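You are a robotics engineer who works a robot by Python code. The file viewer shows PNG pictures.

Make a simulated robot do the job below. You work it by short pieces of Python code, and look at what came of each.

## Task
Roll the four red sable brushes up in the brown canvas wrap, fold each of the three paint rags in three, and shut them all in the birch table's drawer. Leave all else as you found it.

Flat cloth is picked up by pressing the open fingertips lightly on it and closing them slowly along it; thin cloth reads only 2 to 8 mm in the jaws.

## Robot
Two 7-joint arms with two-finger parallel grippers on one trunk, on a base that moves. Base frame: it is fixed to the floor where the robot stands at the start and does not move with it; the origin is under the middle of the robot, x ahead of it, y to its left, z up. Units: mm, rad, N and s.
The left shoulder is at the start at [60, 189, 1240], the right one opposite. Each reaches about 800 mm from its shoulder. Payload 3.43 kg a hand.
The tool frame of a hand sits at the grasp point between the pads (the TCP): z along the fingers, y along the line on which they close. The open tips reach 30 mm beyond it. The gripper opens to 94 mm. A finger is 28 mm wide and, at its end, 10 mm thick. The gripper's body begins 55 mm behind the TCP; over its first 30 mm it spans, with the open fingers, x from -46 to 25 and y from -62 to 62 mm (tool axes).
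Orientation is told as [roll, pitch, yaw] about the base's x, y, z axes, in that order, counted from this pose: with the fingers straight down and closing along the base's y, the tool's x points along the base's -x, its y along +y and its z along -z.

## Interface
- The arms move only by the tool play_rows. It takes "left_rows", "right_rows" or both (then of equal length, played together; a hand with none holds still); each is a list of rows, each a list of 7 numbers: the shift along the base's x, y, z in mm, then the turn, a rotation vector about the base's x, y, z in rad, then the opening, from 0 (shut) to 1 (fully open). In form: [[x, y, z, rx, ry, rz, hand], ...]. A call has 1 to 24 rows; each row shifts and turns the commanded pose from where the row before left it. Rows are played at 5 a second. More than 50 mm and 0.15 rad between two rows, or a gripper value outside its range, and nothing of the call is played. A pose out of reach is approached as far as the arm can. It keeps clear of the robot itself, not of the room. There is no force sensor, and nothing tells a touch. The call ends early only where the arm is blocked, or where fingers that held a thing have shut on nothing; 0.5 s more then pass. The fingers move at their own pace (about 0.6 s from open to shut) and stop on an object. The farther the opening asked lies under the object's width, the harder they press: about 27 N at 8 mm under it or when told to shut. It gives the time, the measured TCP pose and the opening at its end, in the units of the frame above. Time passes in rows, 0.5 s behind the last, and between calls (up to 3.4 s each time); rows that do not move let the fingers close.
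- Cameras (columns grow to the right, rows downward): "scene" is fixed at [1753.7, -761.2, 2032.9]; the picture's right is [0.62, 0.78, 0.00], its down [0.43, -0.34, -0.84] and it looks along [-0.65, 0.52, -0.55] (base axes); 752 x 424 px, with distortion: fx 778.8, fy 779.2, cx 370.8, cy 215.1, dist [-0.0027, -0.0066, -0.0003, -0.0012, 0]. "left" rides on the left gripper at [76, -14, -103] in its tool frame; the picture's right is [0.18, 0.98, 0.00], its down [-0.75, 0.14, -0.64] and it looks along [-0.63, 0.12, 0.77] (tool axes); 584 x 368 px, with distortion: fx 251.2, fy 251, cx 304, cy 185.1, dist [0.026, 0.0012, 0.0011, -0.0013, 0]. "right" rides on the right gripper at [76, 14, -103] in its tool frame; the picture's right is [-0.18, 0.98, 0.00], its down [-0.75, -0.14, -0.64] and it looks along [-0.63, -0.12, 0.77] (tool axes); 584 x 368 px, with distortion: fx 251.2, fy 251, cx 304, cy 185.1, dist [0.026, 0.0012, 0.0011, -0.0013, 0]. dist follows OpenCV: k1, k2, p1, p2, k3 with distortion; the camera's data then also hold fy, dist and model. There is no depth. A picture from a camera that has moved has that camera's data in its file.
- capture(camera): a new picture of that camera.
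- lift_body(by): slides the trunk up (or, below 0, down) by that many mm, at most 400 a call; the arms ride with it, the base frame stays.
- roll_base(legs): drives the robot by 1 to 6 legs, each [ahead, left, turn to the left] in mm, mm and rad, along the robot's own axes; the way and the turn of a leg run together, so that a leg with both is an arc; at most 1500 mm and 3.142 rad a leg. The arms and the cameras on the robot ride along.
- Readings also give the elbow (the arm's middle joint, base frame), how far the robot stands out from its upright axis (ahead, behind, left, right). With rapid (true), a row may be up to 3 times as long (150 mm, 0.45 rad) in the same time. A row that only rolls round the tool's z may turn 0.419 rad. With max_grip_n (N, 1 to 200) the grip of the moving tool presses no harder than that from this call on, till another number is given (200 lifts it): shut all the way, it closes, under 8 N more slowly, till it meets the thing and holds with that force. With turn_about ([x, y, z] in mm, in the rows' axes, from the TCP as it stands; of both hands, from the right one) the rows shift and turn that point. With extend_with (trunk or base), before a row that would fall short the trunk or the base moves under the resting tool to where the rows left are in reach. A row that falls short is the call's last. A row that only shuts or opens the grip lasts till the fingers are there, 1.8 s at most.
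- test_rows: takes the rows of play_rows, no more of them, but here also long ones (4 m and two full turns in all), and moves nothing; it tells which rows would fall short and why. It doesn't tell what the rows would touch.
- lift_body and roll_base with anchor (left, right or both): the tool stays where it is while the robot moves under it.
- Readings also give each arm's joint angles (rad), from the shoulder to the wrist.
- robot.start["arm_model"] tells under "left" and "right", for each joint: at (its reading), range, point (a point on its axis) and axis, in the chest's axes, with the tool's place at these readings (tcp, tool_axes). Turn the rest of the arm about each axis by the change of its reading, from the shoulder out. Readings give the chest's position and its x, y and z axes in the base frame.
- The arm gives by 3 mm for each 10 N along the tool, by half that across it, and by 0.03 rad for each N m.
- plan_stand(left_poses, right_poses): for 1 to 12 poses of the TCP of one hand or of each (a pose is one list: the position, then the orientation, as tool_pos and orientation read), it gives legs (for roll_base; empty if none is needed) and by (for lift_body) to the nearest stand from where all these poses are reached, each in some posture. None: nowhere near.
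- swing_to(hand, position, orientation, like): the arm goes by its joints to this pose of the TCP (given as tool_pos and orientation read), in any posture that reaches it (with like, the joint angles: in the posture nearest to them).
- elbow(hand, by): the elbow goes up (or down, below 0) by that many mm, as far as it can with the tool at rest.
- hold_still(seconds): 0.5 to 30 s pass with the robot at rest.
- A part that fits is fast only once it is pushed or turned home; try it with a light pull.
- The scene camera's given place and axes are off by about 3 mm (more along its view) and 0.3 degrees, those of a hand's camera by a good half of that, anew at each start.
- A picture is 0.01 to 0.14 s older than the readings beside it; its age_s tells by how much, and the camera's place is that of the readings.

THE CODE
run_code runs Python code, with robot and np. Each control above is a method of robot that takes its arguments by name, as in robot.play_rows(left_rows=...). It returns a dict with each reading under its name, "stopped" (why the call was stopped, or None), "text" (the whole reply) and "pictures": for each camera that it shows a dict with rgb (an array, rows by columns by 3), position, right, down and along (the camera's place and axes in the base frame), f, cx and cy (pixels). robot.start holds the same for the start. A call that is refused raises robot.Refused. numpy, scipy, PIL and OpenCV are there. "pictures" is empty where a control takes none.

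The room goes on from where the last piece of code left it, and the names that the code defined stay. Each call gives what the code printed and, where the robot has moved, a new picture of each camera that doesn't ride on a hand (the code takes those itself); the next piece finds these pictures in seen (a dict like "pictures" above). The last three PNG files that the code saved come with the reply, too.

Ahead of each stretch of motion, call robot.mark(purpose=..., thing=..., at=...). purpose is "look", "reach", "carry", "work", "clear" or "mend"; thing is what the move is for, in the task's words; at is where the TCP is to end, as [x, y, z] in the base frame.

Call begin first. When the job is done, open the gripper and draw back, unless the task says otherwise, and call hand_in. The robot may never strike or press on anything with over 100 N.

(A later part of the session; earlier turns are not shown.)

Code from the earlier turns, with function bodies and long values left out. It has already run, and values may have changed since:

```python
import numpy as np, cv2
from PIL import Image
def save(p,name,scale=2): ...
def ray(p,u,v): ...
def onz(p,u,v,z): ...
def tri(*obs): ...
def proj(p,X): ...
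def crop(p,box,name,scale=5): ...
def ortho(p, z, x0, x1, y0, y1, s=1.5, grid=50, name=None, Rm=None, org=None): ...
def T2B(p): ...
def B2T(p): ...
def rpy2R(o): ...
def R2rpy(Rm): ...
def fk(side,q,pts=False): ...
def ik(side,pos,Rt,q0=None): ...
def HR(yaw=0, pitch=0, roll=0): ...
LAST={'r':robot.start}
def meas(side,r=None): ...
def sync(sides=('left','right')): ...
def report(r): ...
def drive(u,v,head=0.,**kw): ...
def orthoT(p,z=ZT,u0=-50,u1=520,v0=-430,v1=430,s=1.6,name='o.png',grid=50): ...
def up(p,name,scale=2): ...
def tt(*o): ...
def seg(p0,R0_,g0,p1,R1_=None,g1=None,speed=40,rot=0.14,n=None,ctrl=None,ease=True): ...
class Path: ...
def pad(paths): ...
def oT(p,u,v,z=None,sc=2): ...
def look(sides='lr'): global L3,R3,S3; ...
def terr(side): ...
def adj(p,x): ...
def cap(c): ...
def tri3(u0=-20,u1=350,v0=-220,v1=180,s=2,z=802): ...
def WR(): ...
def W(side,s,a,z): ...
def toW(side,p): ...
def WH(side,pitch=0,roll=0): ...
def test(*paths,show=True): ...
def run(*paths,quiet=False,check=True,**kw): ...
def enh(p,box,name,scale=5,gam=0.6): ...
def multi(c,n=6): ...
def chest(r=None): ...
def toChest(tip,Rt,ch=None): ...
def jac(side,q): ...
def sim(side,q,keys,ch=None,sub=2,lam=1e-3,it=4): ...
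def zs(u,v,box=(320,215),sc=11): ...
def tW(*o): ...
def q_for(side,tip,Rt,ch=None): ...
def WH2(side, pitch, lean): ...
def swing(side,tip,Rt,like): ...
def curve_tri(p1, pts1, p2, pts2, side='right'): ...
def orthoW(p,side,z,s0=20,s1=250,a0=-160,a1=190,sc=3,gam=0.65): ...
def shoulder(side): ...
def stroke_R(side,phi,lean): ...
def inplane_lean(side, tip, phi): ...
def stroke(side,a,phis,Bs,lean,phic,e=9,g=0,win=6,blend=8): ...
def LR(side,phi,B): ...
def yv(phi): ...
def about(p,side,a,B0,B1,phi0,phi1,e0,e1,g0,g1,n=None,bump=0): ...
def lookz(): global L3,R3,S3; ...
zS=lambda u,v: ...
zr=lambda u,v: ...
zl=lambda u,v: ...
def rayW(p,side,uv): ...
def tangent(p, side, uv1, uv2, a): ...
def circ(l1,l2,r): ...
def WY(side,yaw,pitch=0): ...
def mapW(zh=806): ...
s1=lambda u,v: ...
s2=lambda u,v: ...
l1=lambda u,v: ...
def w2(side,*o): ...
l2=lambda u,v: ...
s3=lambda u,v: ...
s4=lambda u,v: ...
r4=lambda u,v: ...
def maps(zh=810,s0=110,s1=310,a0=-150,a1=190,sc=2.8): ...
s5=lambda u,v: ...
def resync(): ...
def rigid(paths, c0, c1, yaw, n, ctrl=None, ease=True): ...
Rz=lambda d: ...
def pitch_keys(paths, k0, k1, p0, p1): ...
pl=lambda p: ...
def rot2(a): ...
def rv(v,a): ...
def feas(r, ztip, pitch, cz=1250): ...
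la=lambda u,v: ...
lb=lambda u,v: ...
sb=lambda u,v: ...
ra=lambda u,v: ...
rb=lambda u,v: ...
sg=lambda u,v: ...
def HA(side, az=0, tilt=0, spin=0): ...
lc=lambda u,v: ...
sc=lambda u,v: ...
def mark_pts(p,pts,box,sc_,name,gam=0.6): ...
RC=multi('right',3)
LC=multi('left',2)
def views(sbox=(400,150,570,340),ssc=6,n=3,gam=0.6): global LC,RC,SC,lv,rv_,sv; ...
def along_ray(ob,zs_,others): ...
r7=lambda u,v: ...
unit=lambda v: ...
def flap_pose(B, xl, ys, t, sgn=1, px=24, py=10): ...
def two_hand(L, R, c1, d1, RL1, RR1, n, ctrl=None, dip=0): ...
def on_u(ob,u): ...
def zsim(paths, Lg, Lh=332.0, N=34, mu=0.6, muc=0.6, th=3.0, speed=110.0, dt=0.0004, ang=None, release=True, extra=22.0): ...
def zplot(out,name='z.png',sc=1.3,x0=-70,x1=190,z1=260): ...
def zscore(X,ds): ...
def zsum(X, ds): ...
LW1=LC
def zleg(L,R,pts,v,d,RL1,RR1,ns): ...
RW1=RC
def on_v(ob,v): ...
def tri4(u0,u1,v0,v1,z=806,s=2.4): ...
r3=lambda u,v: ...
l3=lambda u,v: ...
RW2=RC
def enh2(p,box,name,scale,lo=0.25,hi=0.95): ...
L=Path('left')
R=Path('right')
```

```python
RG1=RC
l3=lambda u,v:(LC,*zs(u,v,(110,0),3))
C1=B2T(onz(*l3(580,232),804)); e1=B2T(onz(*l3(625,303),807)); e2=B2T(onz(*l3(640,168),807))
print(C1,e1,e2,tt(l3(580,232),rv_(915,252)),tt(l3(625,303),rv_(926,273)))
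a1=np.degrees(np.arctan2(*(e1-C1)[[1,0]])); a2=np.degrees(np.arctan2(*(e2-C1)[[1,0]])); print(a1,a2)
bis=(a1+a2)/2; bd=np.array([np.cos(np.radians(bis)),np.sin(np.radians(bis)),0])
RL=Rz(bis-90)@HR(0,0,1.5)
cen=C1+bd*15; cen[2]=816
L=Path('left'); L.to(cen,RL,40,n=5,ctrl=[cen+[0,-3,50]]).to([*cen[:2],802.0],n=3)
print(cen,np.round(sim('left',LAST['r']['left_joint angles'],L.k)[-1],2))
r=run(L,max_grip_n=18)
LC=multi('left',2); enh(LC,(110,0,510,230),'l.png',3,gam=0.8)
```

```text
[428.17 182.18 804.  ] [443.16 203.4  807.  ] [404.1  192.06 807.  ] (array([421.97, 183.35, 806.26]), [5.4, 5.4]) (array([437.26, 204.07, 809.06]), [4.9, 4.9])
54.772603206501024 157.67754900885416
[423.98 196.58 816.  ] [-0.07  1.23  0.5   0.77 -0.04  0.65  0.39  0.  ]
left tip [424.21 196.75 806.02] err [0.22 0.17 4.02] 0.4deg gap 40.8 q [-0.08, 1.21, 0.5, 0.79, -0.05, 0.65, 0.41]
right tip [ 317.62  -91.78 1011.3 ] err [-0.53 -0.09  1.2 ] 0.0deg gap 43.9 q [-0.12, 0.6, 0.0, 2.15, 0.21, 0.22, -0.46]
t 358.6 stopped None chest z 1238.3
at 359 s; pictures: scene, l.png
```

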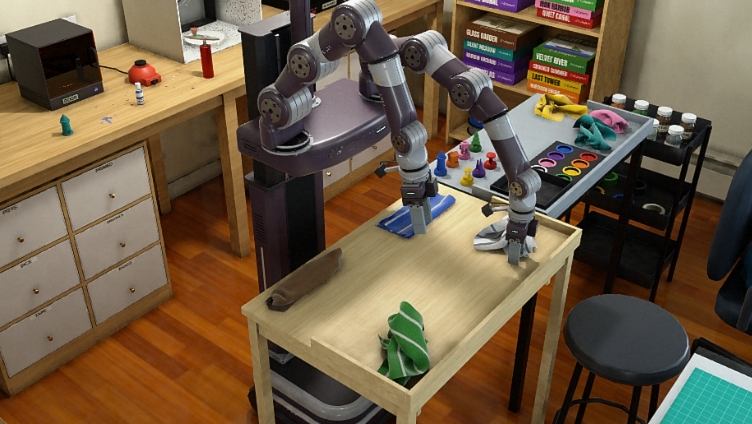

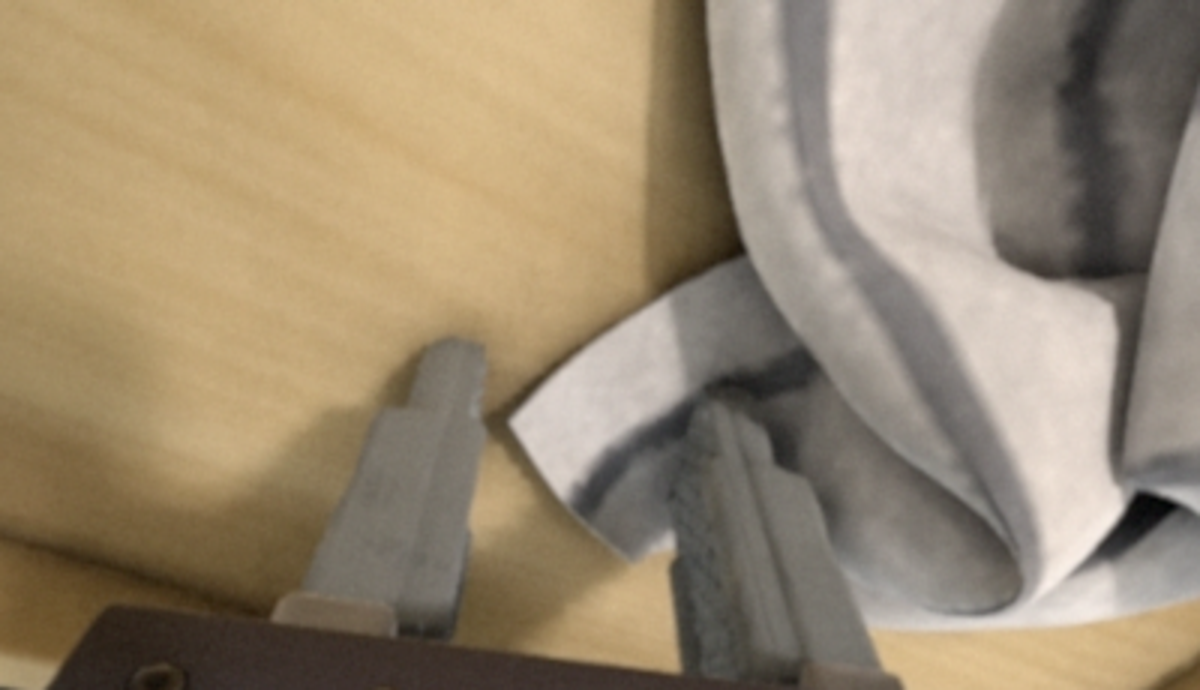

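```python
L=Path('left')
c=cen+bd*13; c[2]=803.0
L.to(c,RL,0,n=8,ease=False).wait(2)
try: r=run(L,max_grip_n=18)
except RuntimeError: pass
LC=multi('left',2); enh(LC,(160,30,460,230),'l.png',4,gam=0.8)
```

```text
left tip [421.15 208.51 806.91] err [ 0.8  -0.55  3.91] 0.4deg gap 3.1 q [-0.05, 1.18, 0.52, 0.81, -0.04, 0.62, 0.37]
right tip [ 317.96  -92.06 1011.1 ] err [-0.18 -0.37  1.  ] 0.0deg gap 43.9 q [-0.12, 0.6, 0.0, 2.15, 0.21, 0.22, -0.46]
t 361.0 stopped None chest z 1238.2
at 361 s; pictures: scene, l.png
```

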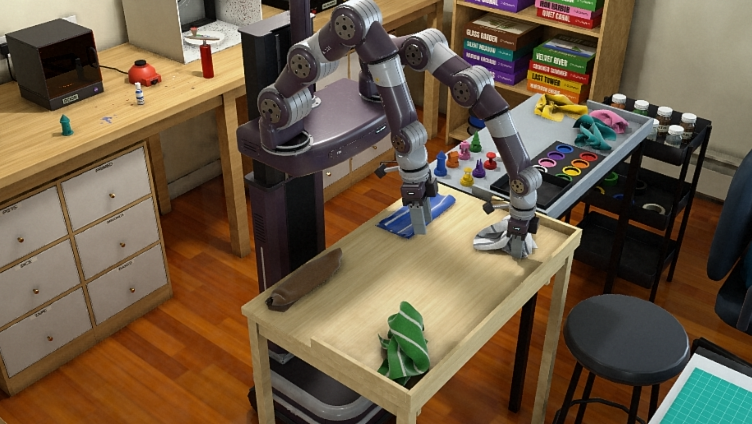

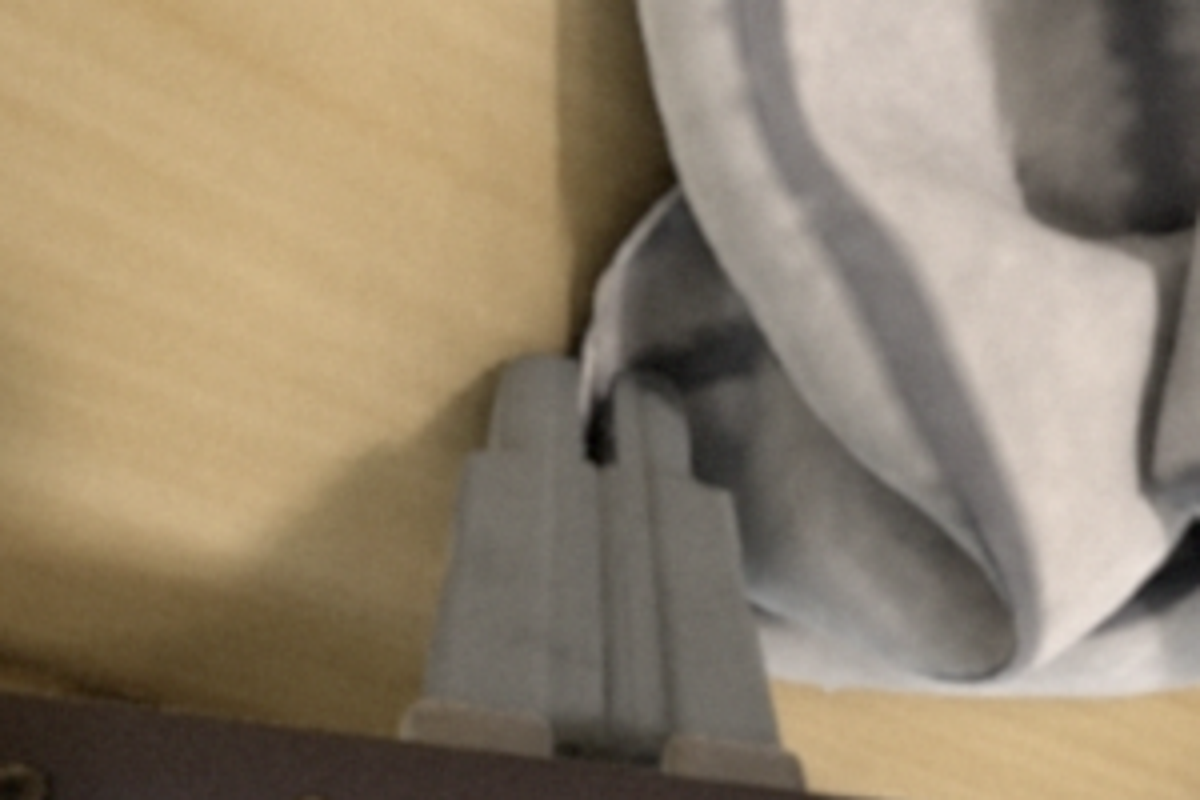

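```python
L=Path('left'); R=Path('right')
RL=HR(15,-25,0)
L.to([335,65,1225],RL,0,n=17,ctrl=[[415,200,950],[370,170,1150]])
R.to([300,-90,1030],Rz(15)@HR(0,-10,0),45,n=10)
print(test(L,R)); print(np.round(sim('left',LAST['r']['left_joint angles'],L.k)[[0,5,10,-1]],2))
robot.mark(purpose='work',thing='white paint rag',at=T2B([325,60,1252]).tolist())
r=run(L,R,max_grip_n=18)
r=drive(-290,0,anchor='left')
resync()
views((400,90,530,290),6,n=1,gam=1.0)
```

```text
every row is in reach
True
[[-0.05  1.11  0.56  0.87 -0.04  0.59  0.37  0.  ]
 [-0.09  0.58  0.7   1.23 -0.06  0.48  0.42  0.  ]
 [-0.21  0.11  0.67  1.51 -0.12  0.59  0.57  0.  ]
 [-0.49 -0.12  0.58  1.56 -0.29  0.76  0.93  0.  ]]
left tip [ 334.98   64.61 1225.79] err [-0.02 -0.39  0.79] 0.1deg gap 3.1 q [-0.5, -0.07, 0.47, 1.63, -0.3, 0.74, 0.95]
right tip [ 299.72  -89.96 1031.25] err [-0.28  0.04  1.25] 0.2deg gap 43.9 q [-0.15, 0.51, 0.02, 2.2, 0.09, 0.25, -0.21]
t 365.5 stopped None chest z 1238.1
left tip [ 334.25   65.47 1225.69] err [0. 0. 0.] 0.0deg gap 3.1 q [-0.26, 0.48, 0.27, 1.06, -0.14, 0.91, 0.58]
right tip [ 134.65 -130.44 1031.34] err [0. 0. 0.] 0.0deg gap 43.9 q [-0.15, 0.51, 0.02, 2.2, 0.09, 0.25, -0.21]
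t 369.9 stopped None chest z 1238.1
robot T [-291.4    -1.07    0.  ] -0.001
at 371 s; pictures: scene, s.png, r.png, l.png
```

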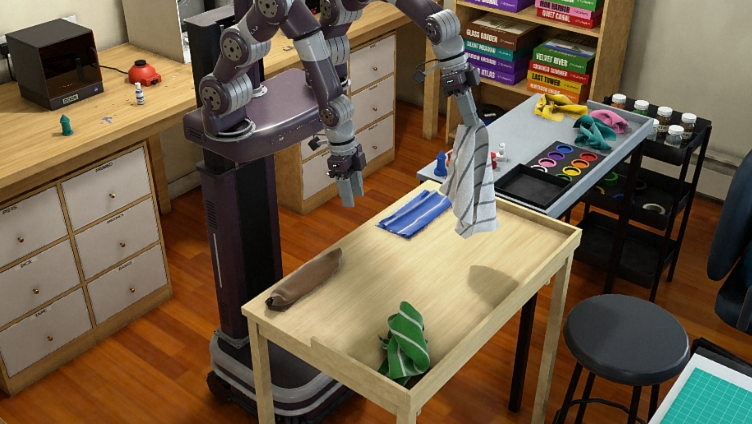

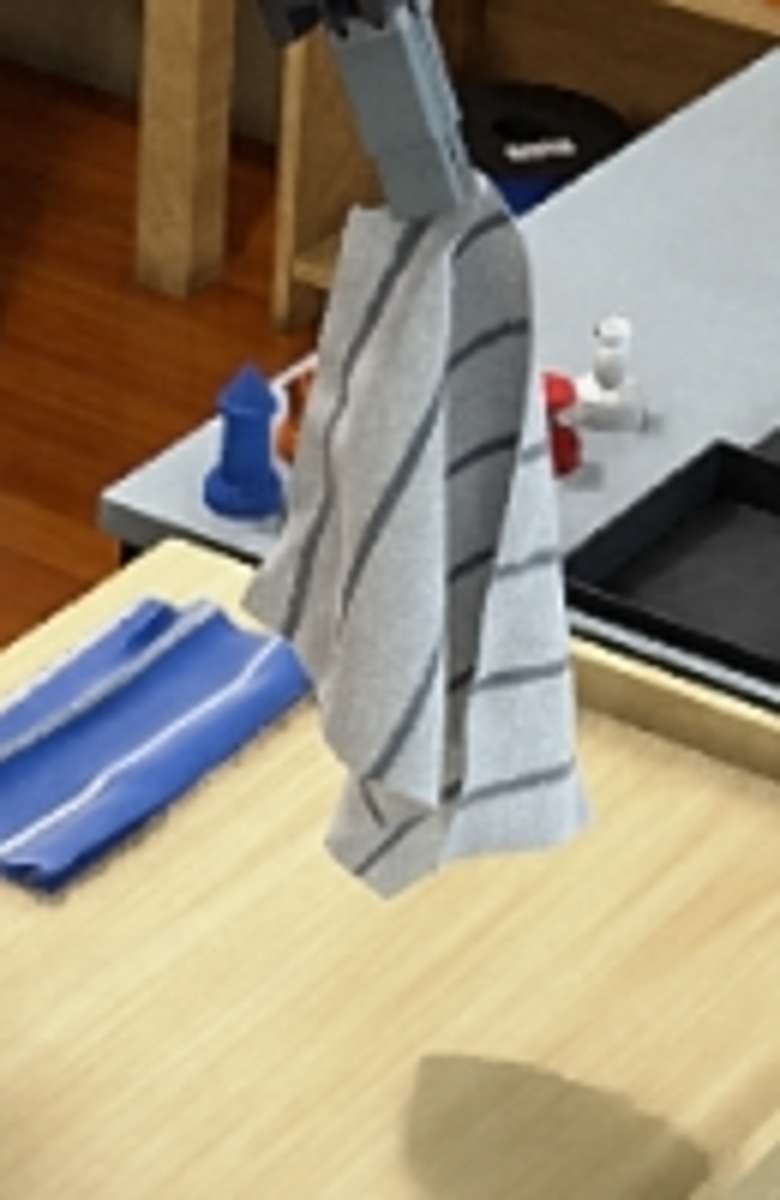

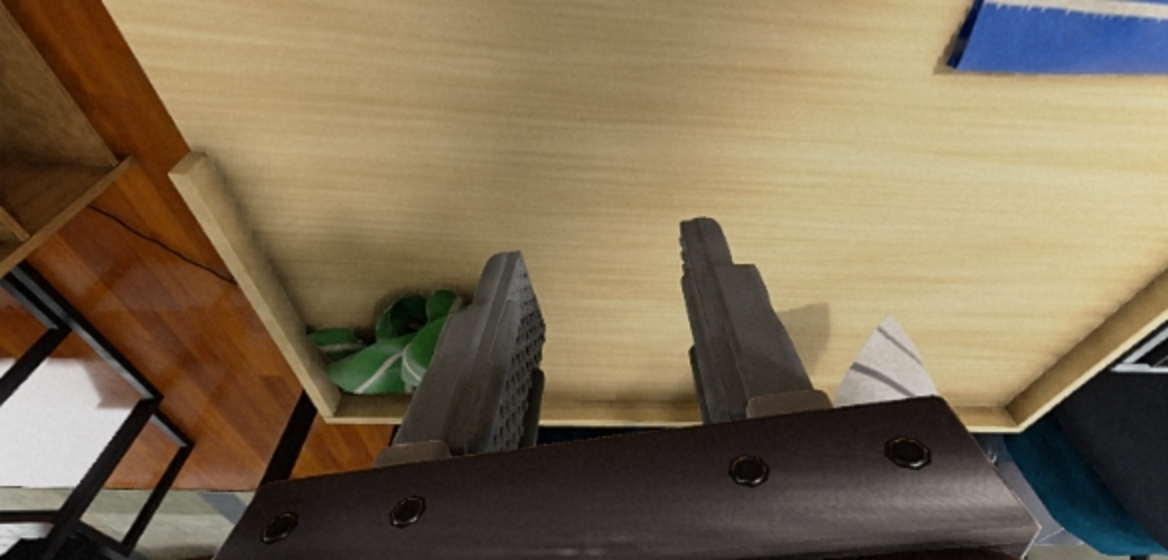

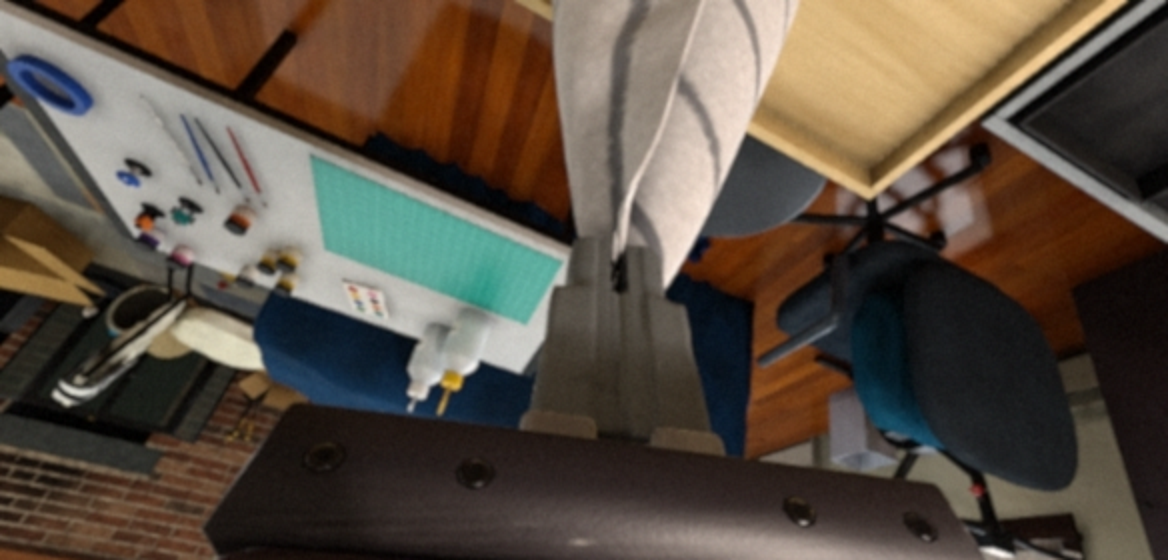

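```python
for z in range(990,1050,10):
    X=onz(*sv(247,602),z); print(B2T(X), np.round(proj(LC,X)[0]*2), round(np.linalg.norm(B2T(X)-meas('left')[0])))
print('lowest',tt(sv(388,897),rv_(890,315)))
```

```text
[236.96 100.34 990.  ] [ 930. -359.] 257
[ 246.04   86.41 1000.  ] [ 878. -337.] 243
[ 255.12   72.49 1010.  ] [ 826. -316.] 230
[ 264.21   58.57 1020.  ] [ 775. -294.] 217
[ 273.29   44.65 1030.  ] [ 724. -273.] 206
[ 282.37   30.73 1040.  ] [ 672. -253.] 196
lowest (array([303.97, 124.29, 851.54]), [0.4, 0.4])
at 371 s; pictures: none, as the robot has not moved
```

```python
Bp=np.array([261,63,1017.])
tip,RG=flap_pose(Bp,[np.cos(np.radians(0)),np.sin(np.radians(0)),0],[0.2,0.0,1],52,px=22,py=10)
R=Path('right'); R.to(tip-72*RG[:,2],RG,44,n=10,ctrl=[[160,-20,1060]])
R2=Path('right'); R2.k=list(R.k); R2.to(tip,n=3); k=len(R2.k); R2.to([255,-40,1165],HR(90,-22,-10),0,n=16)
q=sim('right',LAST['r']['right_joint angles'],R2.k); print(tip); print(np.round(q[[0,3,5,7,9,k-1,k+3,k+7,k+11,-1]],2))
```

```text
[ 283.   63. 1027.]
[[-0.21  0.49  0.03  2.23  0.    0.15 -0.04  0.  ]
 [-0.42 -0.02  0.88  1.73 -0.96  0.17  1.18  0.  ]
 [-0.57 -0.17  1.24  1.38 -1.15  0.31  1.5   0.  ]
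 [-0.68 -0.16  1.44  1.09 -1.31  0.44  1.76  0.  ]
 [-0.76 -0.06  1.55  0.84 -1.47  0.58  1.97  0.  ]
 [-0.66  0.28  1.45  0.61 -1.53  0.51  1.97  0.  ]
 [-0.57  0.22  1.12  1.03 -1.37  0.35  1.38  0.  ]
 [-0.5   0.38  0.49  1.52 -0.95  0.31  0.5   0.  ]
 [-0.45  0.46  0.16  1.63 -0.51  0.52 -0.38  0.  ]
 [-0.45  0.5   0.07  1.55 -0.45  0.78 -0.87  0.  ]]
at 371 s; pictures: none, as the robot has not moved
```

```python
robot.mark(purpose='reach',thing='white paint rag',at=T2B(tip-30*RG[:,2]).tolist())
r=run(R,max_grip_n=18)
views((400,110,510,250),8,n=3,gam=1.0); enh(RC,(170,0,450,230),'r.png',4,gam=0.9)
```

```text
left tip [ 333.69   66.2  1225.99] err [-0.56  0.74  1.3 ] 0.0deg gap 3.1 q [-0.26, 0.52, 0.19, 1.11, -0.14, 0.91, 0.58]
right tip [ 226.19   63.02 1071.66] err [-0.08  0.02  0.34] 0.1deg gap 43.9 q [-0.75, -0.04, 1.45, 0.96, -1.54, 0.57, 2.05]
t 374.1 stopped None chest z 1236.1
at 374 s; pictures: scene, s.png, l.png, r.png
```

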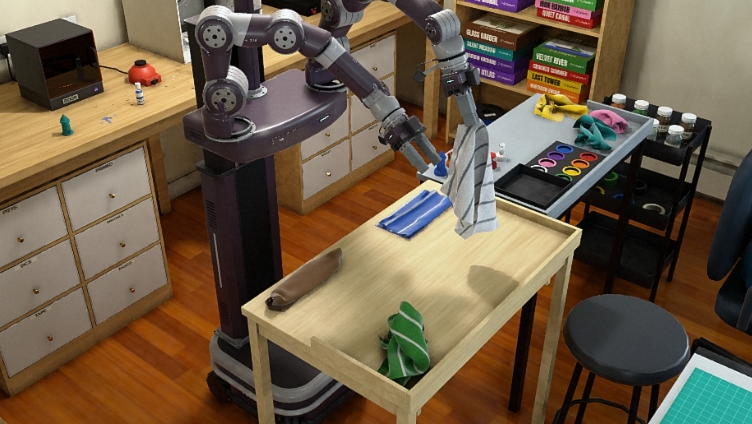

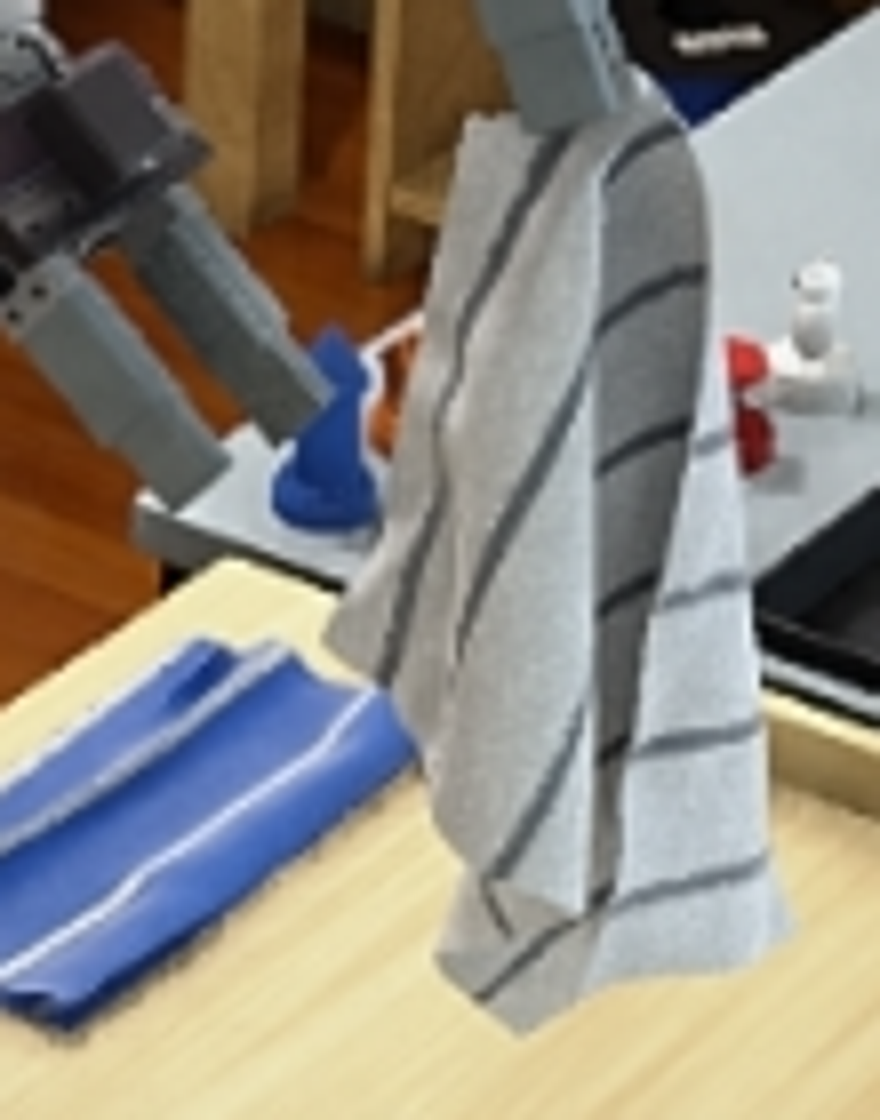

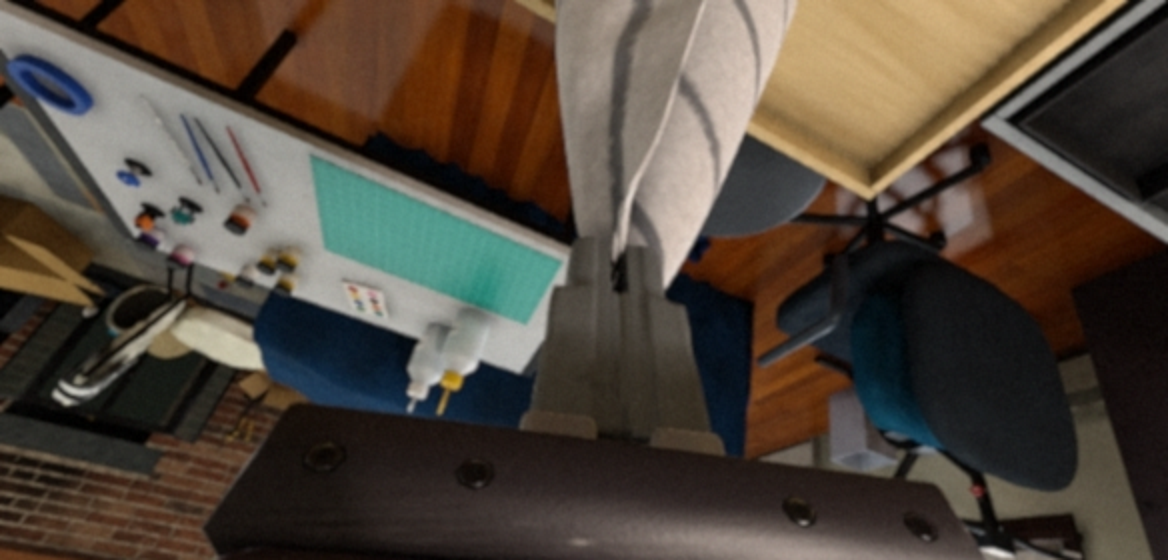

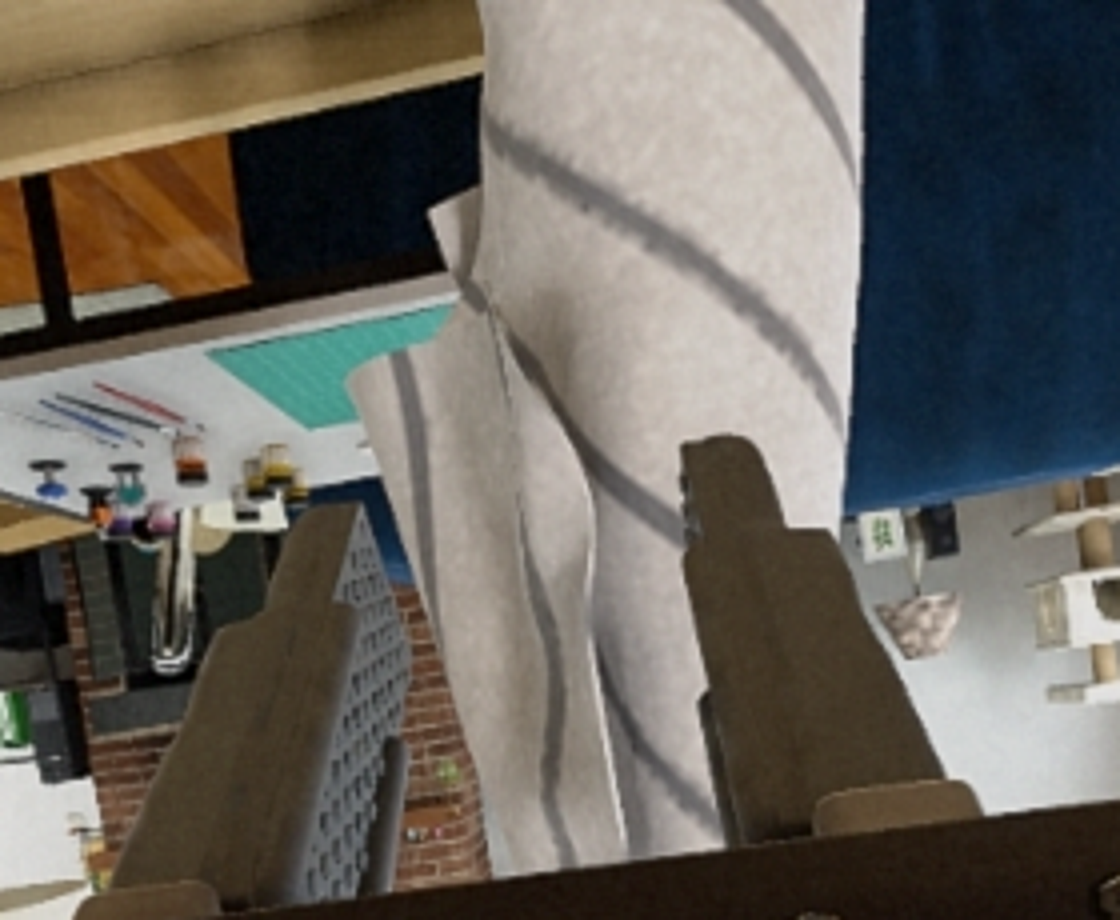

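```python
r4=lambda u,v:(RC,*zs(u,v,(170,0),4))
def epi(ob,zs_):
    for z in zs_:
        X=onz(*ob,z); print(B2T(X), np.round((proj(RC,X)[0]-[170,0]+.5)*4))
print('B'); epi(sv(325,638),range(1010,1030,4))
print('stripe end'); epi(sv(384,685),range(1005,1030,4))
print('edge mid'); epi(sv(380,530),range(1045,1070,4))
enh(RC,(260,50,350,170),'r.png',9,gam=1.3)
```

```text
B
[ 252.31   74.05 1010.  ] [565. 219.]
[ 255.96   68.48 1014.  ] [539. 258.]
[ 259.6   62.9 1018. ] [514. 295.]
[ 263.24   57.33 1022.  ] [491. 330.]
[ 266.89   51.75 1026.  ] [468. 363.]
stripe end
[ 278.69   68.96 1005.  ] [547. 262.]
[ 282.22   63.43 1009.  ] [525. 294.]
[ 285.74   57.9  1013.  ] [504. 326.]
[ 289.27   52.38 1017.  ] [484. 356.]
[ 292.79   46.85 1021.  ] [464. 384.]
[ 296.31   41.32 1025.  ] [446. 412.]
[ 299.84   35.79 1029.  ] [428. 438.]
edge mid
[ 260.16   90.5  1045.  ] [686. 417.]
[ 263.9    84.66 1049.  ] [657. 450.]
[ 267.64   78.83 1053.  ] [629. 482.]
[ 271.39   72.99 1057.  ] [603. 511.]
[ 275.13   67.15 1061.  ] [577. 540.]
[ 278.87   61.31 1065.  ] [553. 567.]
[ 282.61   55.47 1069.  ] [530. 593.]
at 374 s; pictures: r.png
```

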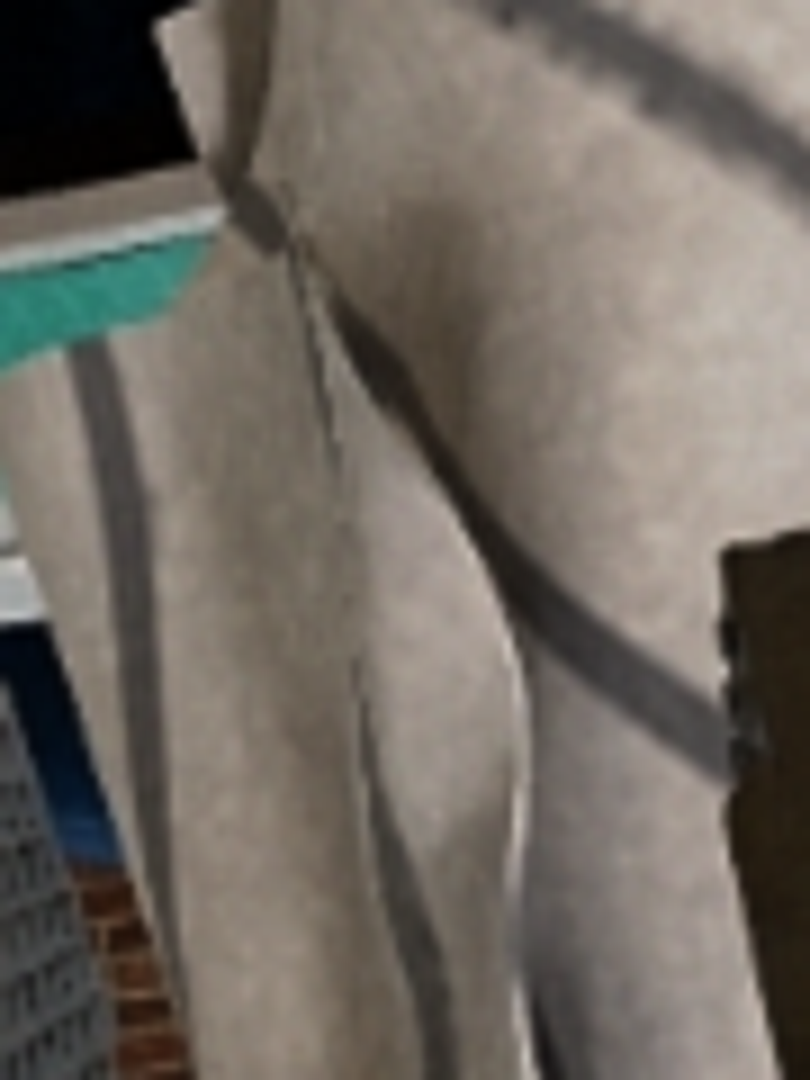

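```python
Bp=np.array([261,60.5,1020.])
tip,RG=flap_pose(Bp,[25,-2,-6],[0.3,0.12,0.92],64,px=22,py=11)
R=Path('right'); R.to(tip,RG,34,n=5).grip(0,4).wait(1)
q=sim('right',LAST['r']['right_joint angles'],R.k); print(tip,np.round(q[-1],2))
try: r=run(R,max_grip_n=18)
except RuntimeError: pass
views((400,110,510,250),8,n=2,gam=1.0); enh(RC,(170,0,450,230),'r.png',4,gam=0.9)
```

```text
[ 284.98   60.21 1025.46] [-0.7   0.42  1.18  0.76 -1.43  0.64  1.84  0.  ]
left tip [ 333.74   66.4  1225.89] err [-0.51  0.93  1.2 ] 0.0deg gap 3.1 q [-0.26, 0.52, 0.19, 1.11, -0.14, 0.91, 0.58]
right tip [ 284.64   60.65 1026.44] err [-0.34  0.44  0.98] 0.2deg gap 6.0 q [-0.7, 0.41, 1.19, 0.76, -1.42, 0.64, 1.84]
t 379.0 stopped None chest z 1236.1
at 380 s; pictures: scene, s.png, l.png, r.png
```

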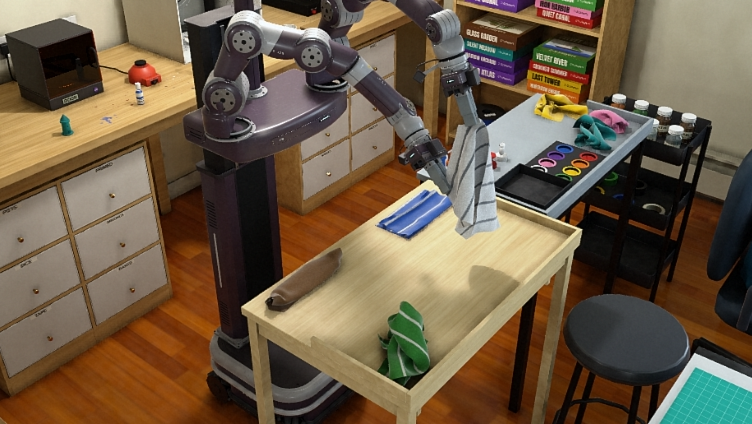

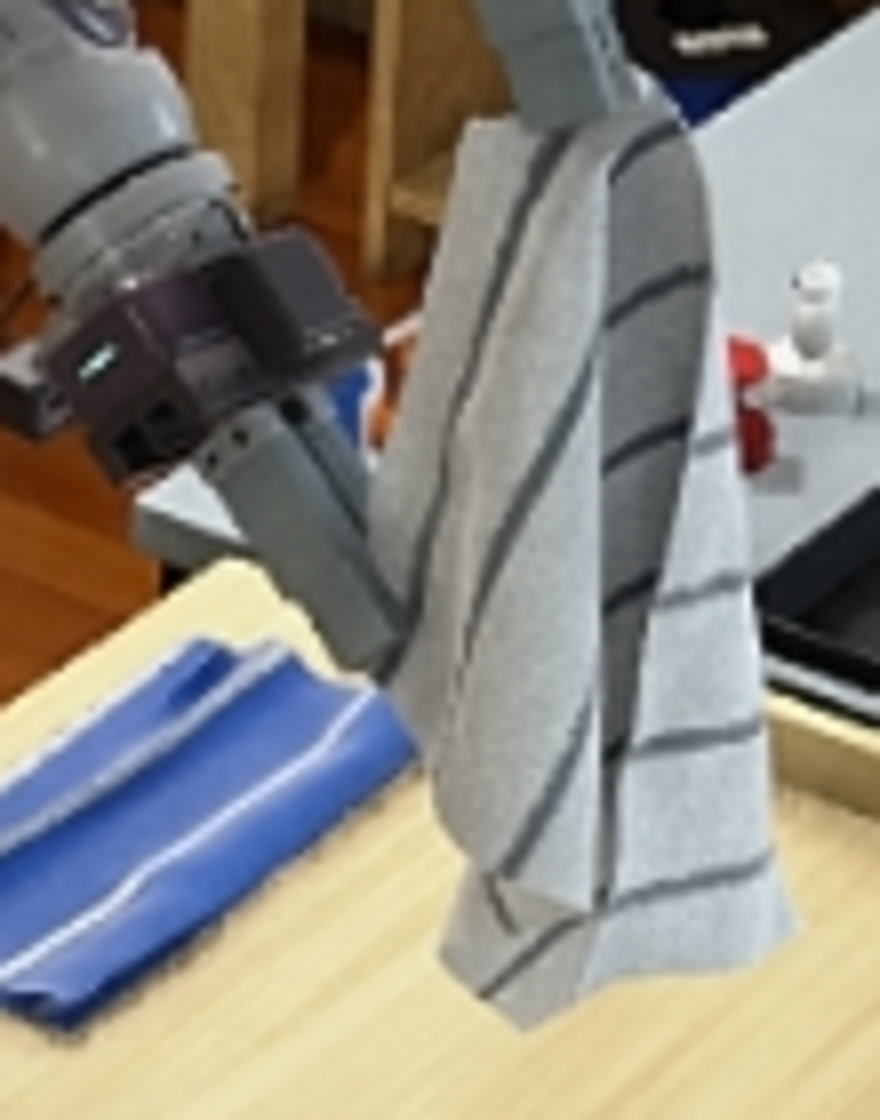

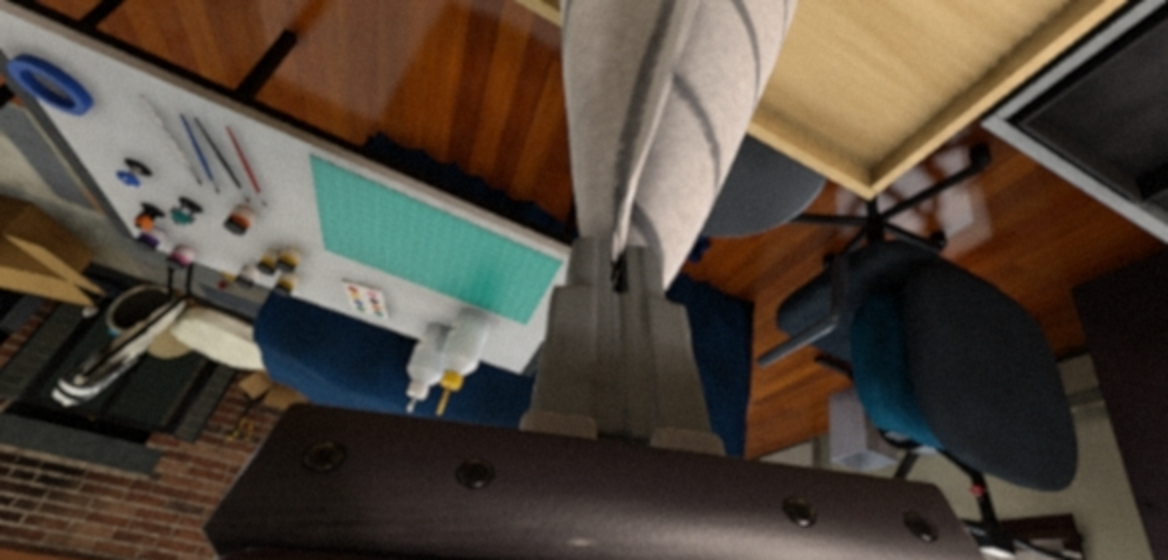

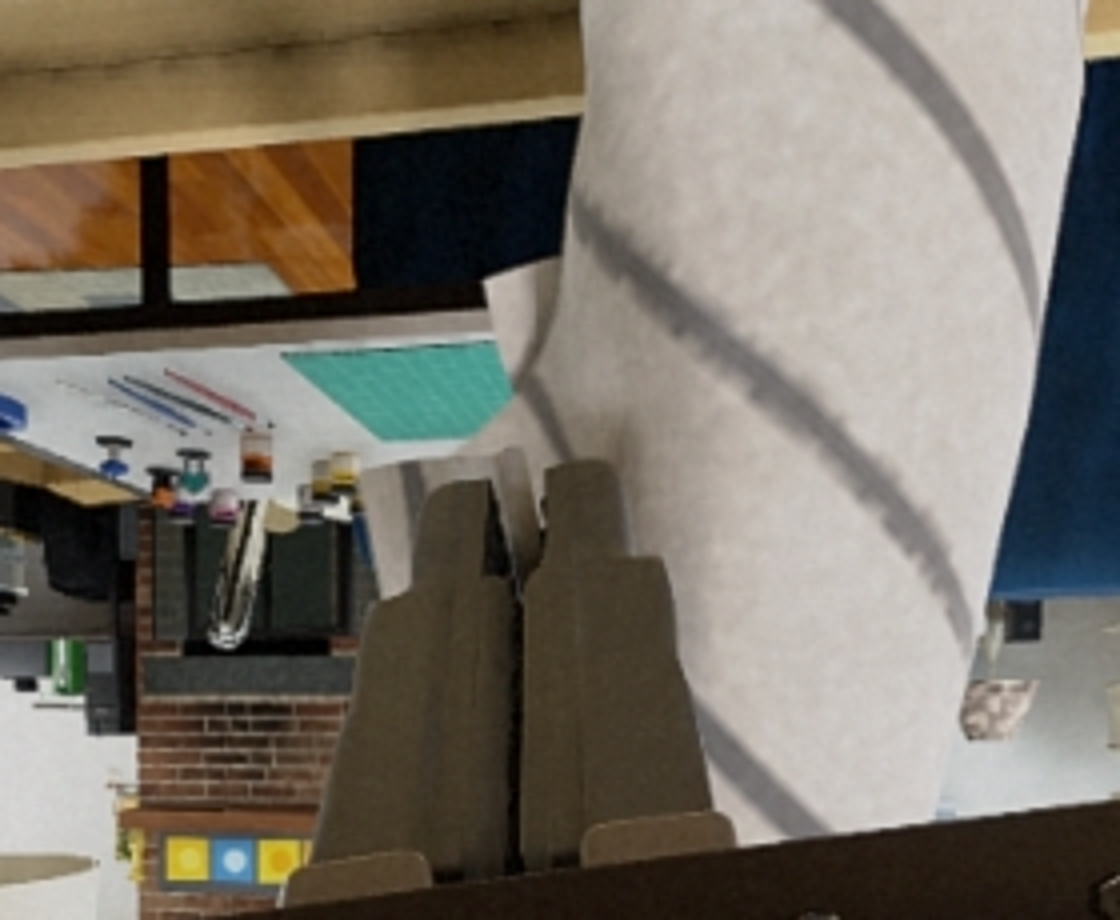

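```python
L=Path('left'); R=Path('right')
RL1=HR(90,-24,-15); RR1=HR(90,-24,-5)
two_hand(L,R,[312,55,1158],[5,197,0],RL1,RR1,16,ctrl=[[310,60,1160]],dip=18)
print(test(L,R))
for s,P in (('left',L),('right',R)):
    print(s); print(np.round(sim(s,LAST['r'][s+'_joint angles'],P.k)[[0,4,8,12,-1]],2))
robot.mark(purpose='work',thing='white paint rag',at=T2B([298,-43,1186]).tolist())
r=run(L,R,max_grip_n=18)
views((385,100,535,300),6,n=1,gam=1.0)
```

```text
every row is in reach
True
left
[[-0.23  0.52  0.2   1.11 -0.1   0.9   0.62  0.  ]
 [-0.13  0.49  0.22  1.15  0.03  0.88  0.8   0.  ]
 [-0.05  0.46  0.25  1.21  0.16  0.83  0.99  0.  ]
 [ 0.02  0.43  0.29  1.28  0.3   0.75  1.17  0.  ]
 [ 0.05  0.42  0.34  1.34  0.43  0.66  1.28  0.  ]]
right
[[-0.67  0.37  1.18  0.82 -1.44  0.59  1.74  0.  ]
 [-0.54  0.3   0.98  1.11 -1.36  0.4   1.21  0.  ]
 [-0.44  0.45  0.45  1.47 -0.96  0.32  0.36  0.  ]
 [-0.38  0.57  0.12  1.53 -0.45  0.5  -0.59  0.  ]
 [-0.36  0.64  0.02  1.4  -0.33  0.74 -1.02  0.  ]]
left tip [ 314.18  154.77 1159.58] err [-0.32  1.27  1.58] 0.2deg gap 2.9 q [0.05, 0.4, 0.35, 1.35, 0.44, 0.66, 1.28]
right tip [ 309.58  -42.91 1158.87] err [0.08 0.59 0.87] 0.2deg gap 6.0 q [-0.36, 0.62, 0.03, 1.4, -0.33, 0.74, -1.02]
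t 387.0 stopped None chest z 1236.1
at 388 s; pictures: scene, s.png, r.png, l.png
```

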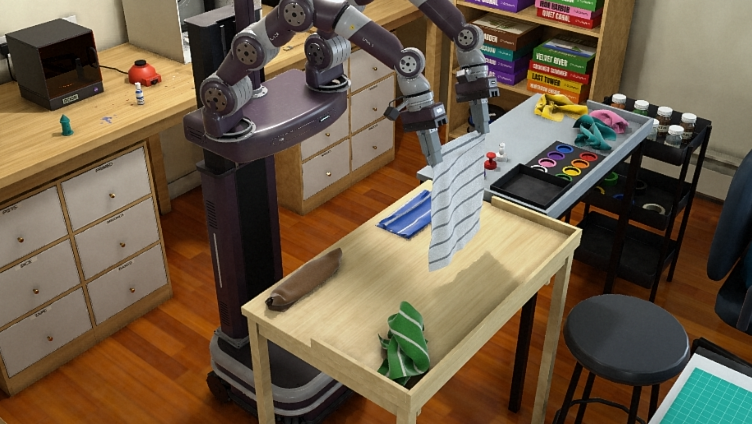

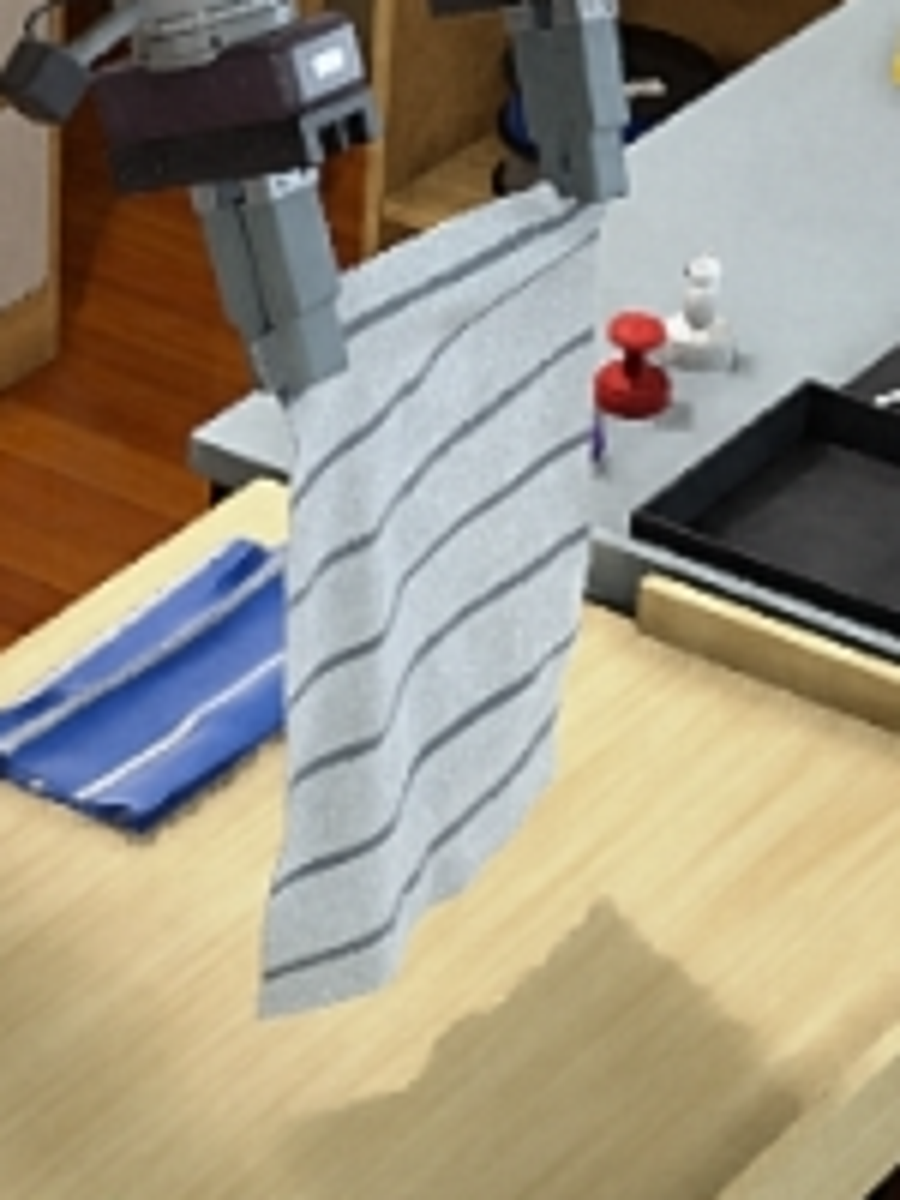

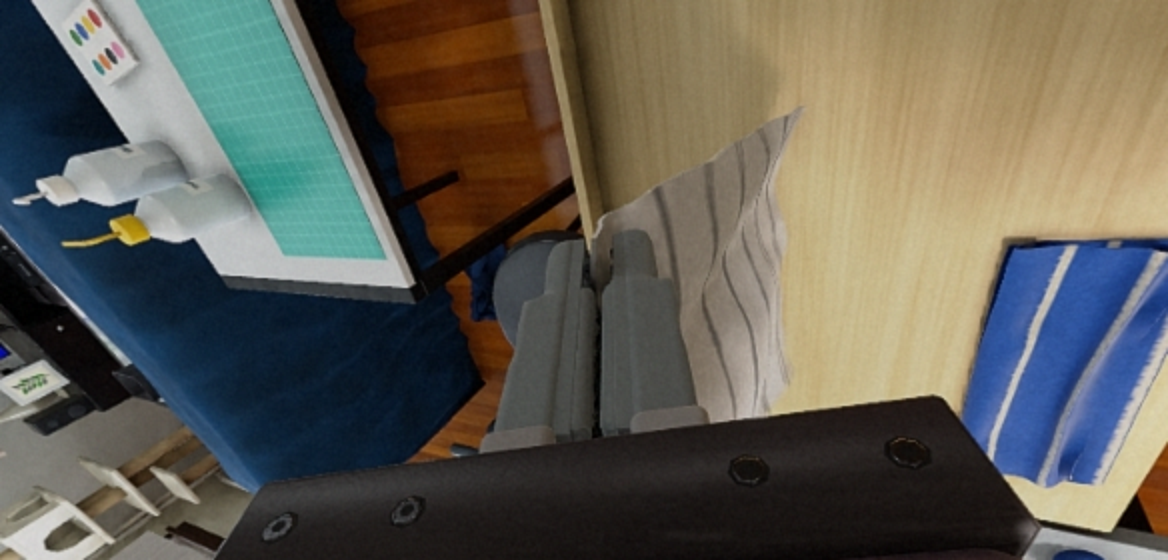

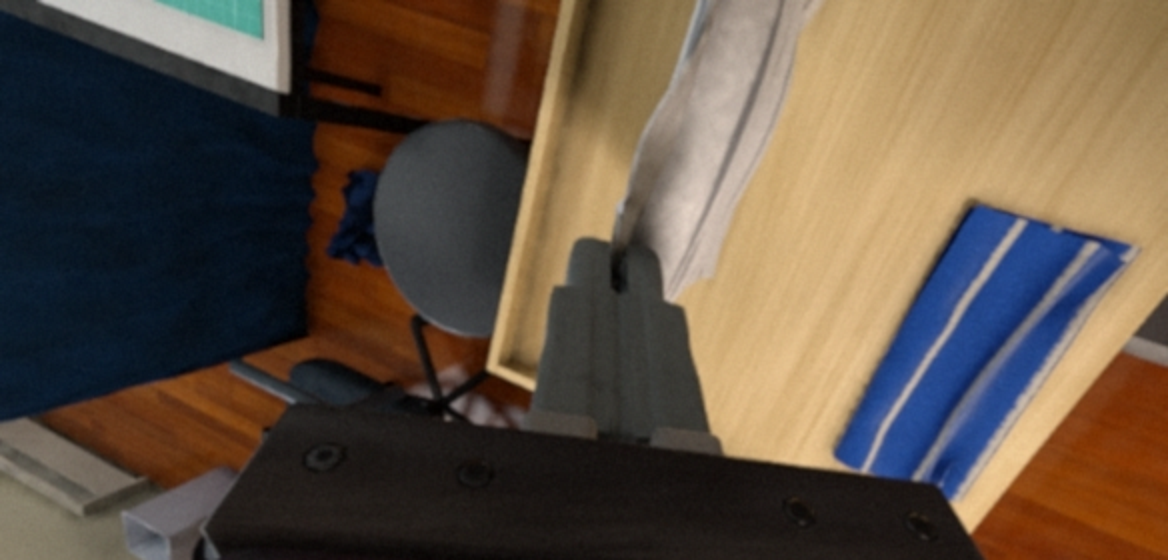

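```python
import inspect
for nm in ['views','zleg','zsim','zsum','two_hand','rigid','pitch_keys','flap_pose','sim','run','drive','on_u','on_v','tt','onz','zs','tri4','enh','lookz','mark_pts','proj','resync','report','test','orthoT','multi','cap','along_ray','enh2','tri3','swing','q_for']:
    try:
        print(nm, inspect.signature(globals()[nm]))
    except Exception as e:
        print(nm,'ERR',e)
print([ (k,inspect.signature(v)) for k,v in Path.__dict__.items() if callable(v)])
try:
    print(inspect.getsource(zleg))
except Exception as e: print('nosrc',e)
report()
```

```text
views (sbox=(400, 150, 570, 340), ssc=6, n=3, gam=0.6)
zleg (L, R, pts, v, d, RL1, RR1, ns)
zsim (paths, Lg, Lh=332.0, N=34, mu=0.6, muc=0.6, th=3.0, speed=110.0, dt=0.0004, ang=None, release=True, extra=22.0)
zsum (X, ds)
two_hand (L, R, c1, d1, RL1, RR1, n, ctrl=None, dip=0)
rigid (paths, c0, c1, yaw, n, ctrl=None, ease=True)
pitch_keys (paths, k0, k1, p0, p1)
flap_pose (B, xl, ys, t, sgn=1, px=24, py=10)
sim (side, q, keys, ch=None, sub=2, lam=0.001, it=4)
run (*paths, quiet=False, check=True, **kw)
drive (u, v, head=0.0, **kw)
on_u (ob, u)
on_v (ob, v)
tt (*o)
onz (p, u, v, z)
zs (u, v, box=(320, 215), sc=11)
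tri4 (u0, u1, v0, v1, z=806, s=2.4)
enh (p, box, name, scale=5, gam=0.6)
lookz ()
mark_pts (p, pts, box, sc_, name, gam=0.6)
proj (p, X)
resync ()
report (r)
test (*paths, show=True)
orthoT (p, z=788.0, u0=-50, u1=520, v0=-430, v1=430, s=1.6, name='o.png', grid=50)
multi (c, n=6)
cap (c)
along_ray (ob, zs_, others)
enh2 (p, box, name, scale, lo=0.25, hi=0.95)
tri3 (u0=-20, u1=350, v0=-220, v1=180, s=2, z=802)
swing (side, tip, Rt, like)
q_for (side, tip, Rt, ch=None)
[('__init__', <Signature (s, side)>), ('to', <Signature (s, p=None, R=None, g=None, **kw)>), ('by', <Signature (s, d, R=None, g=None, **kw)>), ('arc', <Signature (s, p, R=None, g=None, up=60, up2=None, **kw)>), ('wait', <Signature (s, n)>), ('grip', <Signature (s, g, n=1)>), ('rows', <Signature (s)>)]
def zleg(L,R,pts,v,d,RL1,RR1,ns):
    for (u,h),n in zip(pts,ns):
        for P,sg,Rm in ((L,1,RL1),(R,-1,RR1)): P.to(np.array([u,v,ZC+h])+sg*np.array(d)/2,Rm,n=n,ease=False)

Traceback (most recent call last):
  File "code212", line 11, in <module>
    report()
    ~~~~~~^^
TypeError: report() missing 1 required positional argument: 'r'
at 388 s; pictures: none, as the robot has not moved
```

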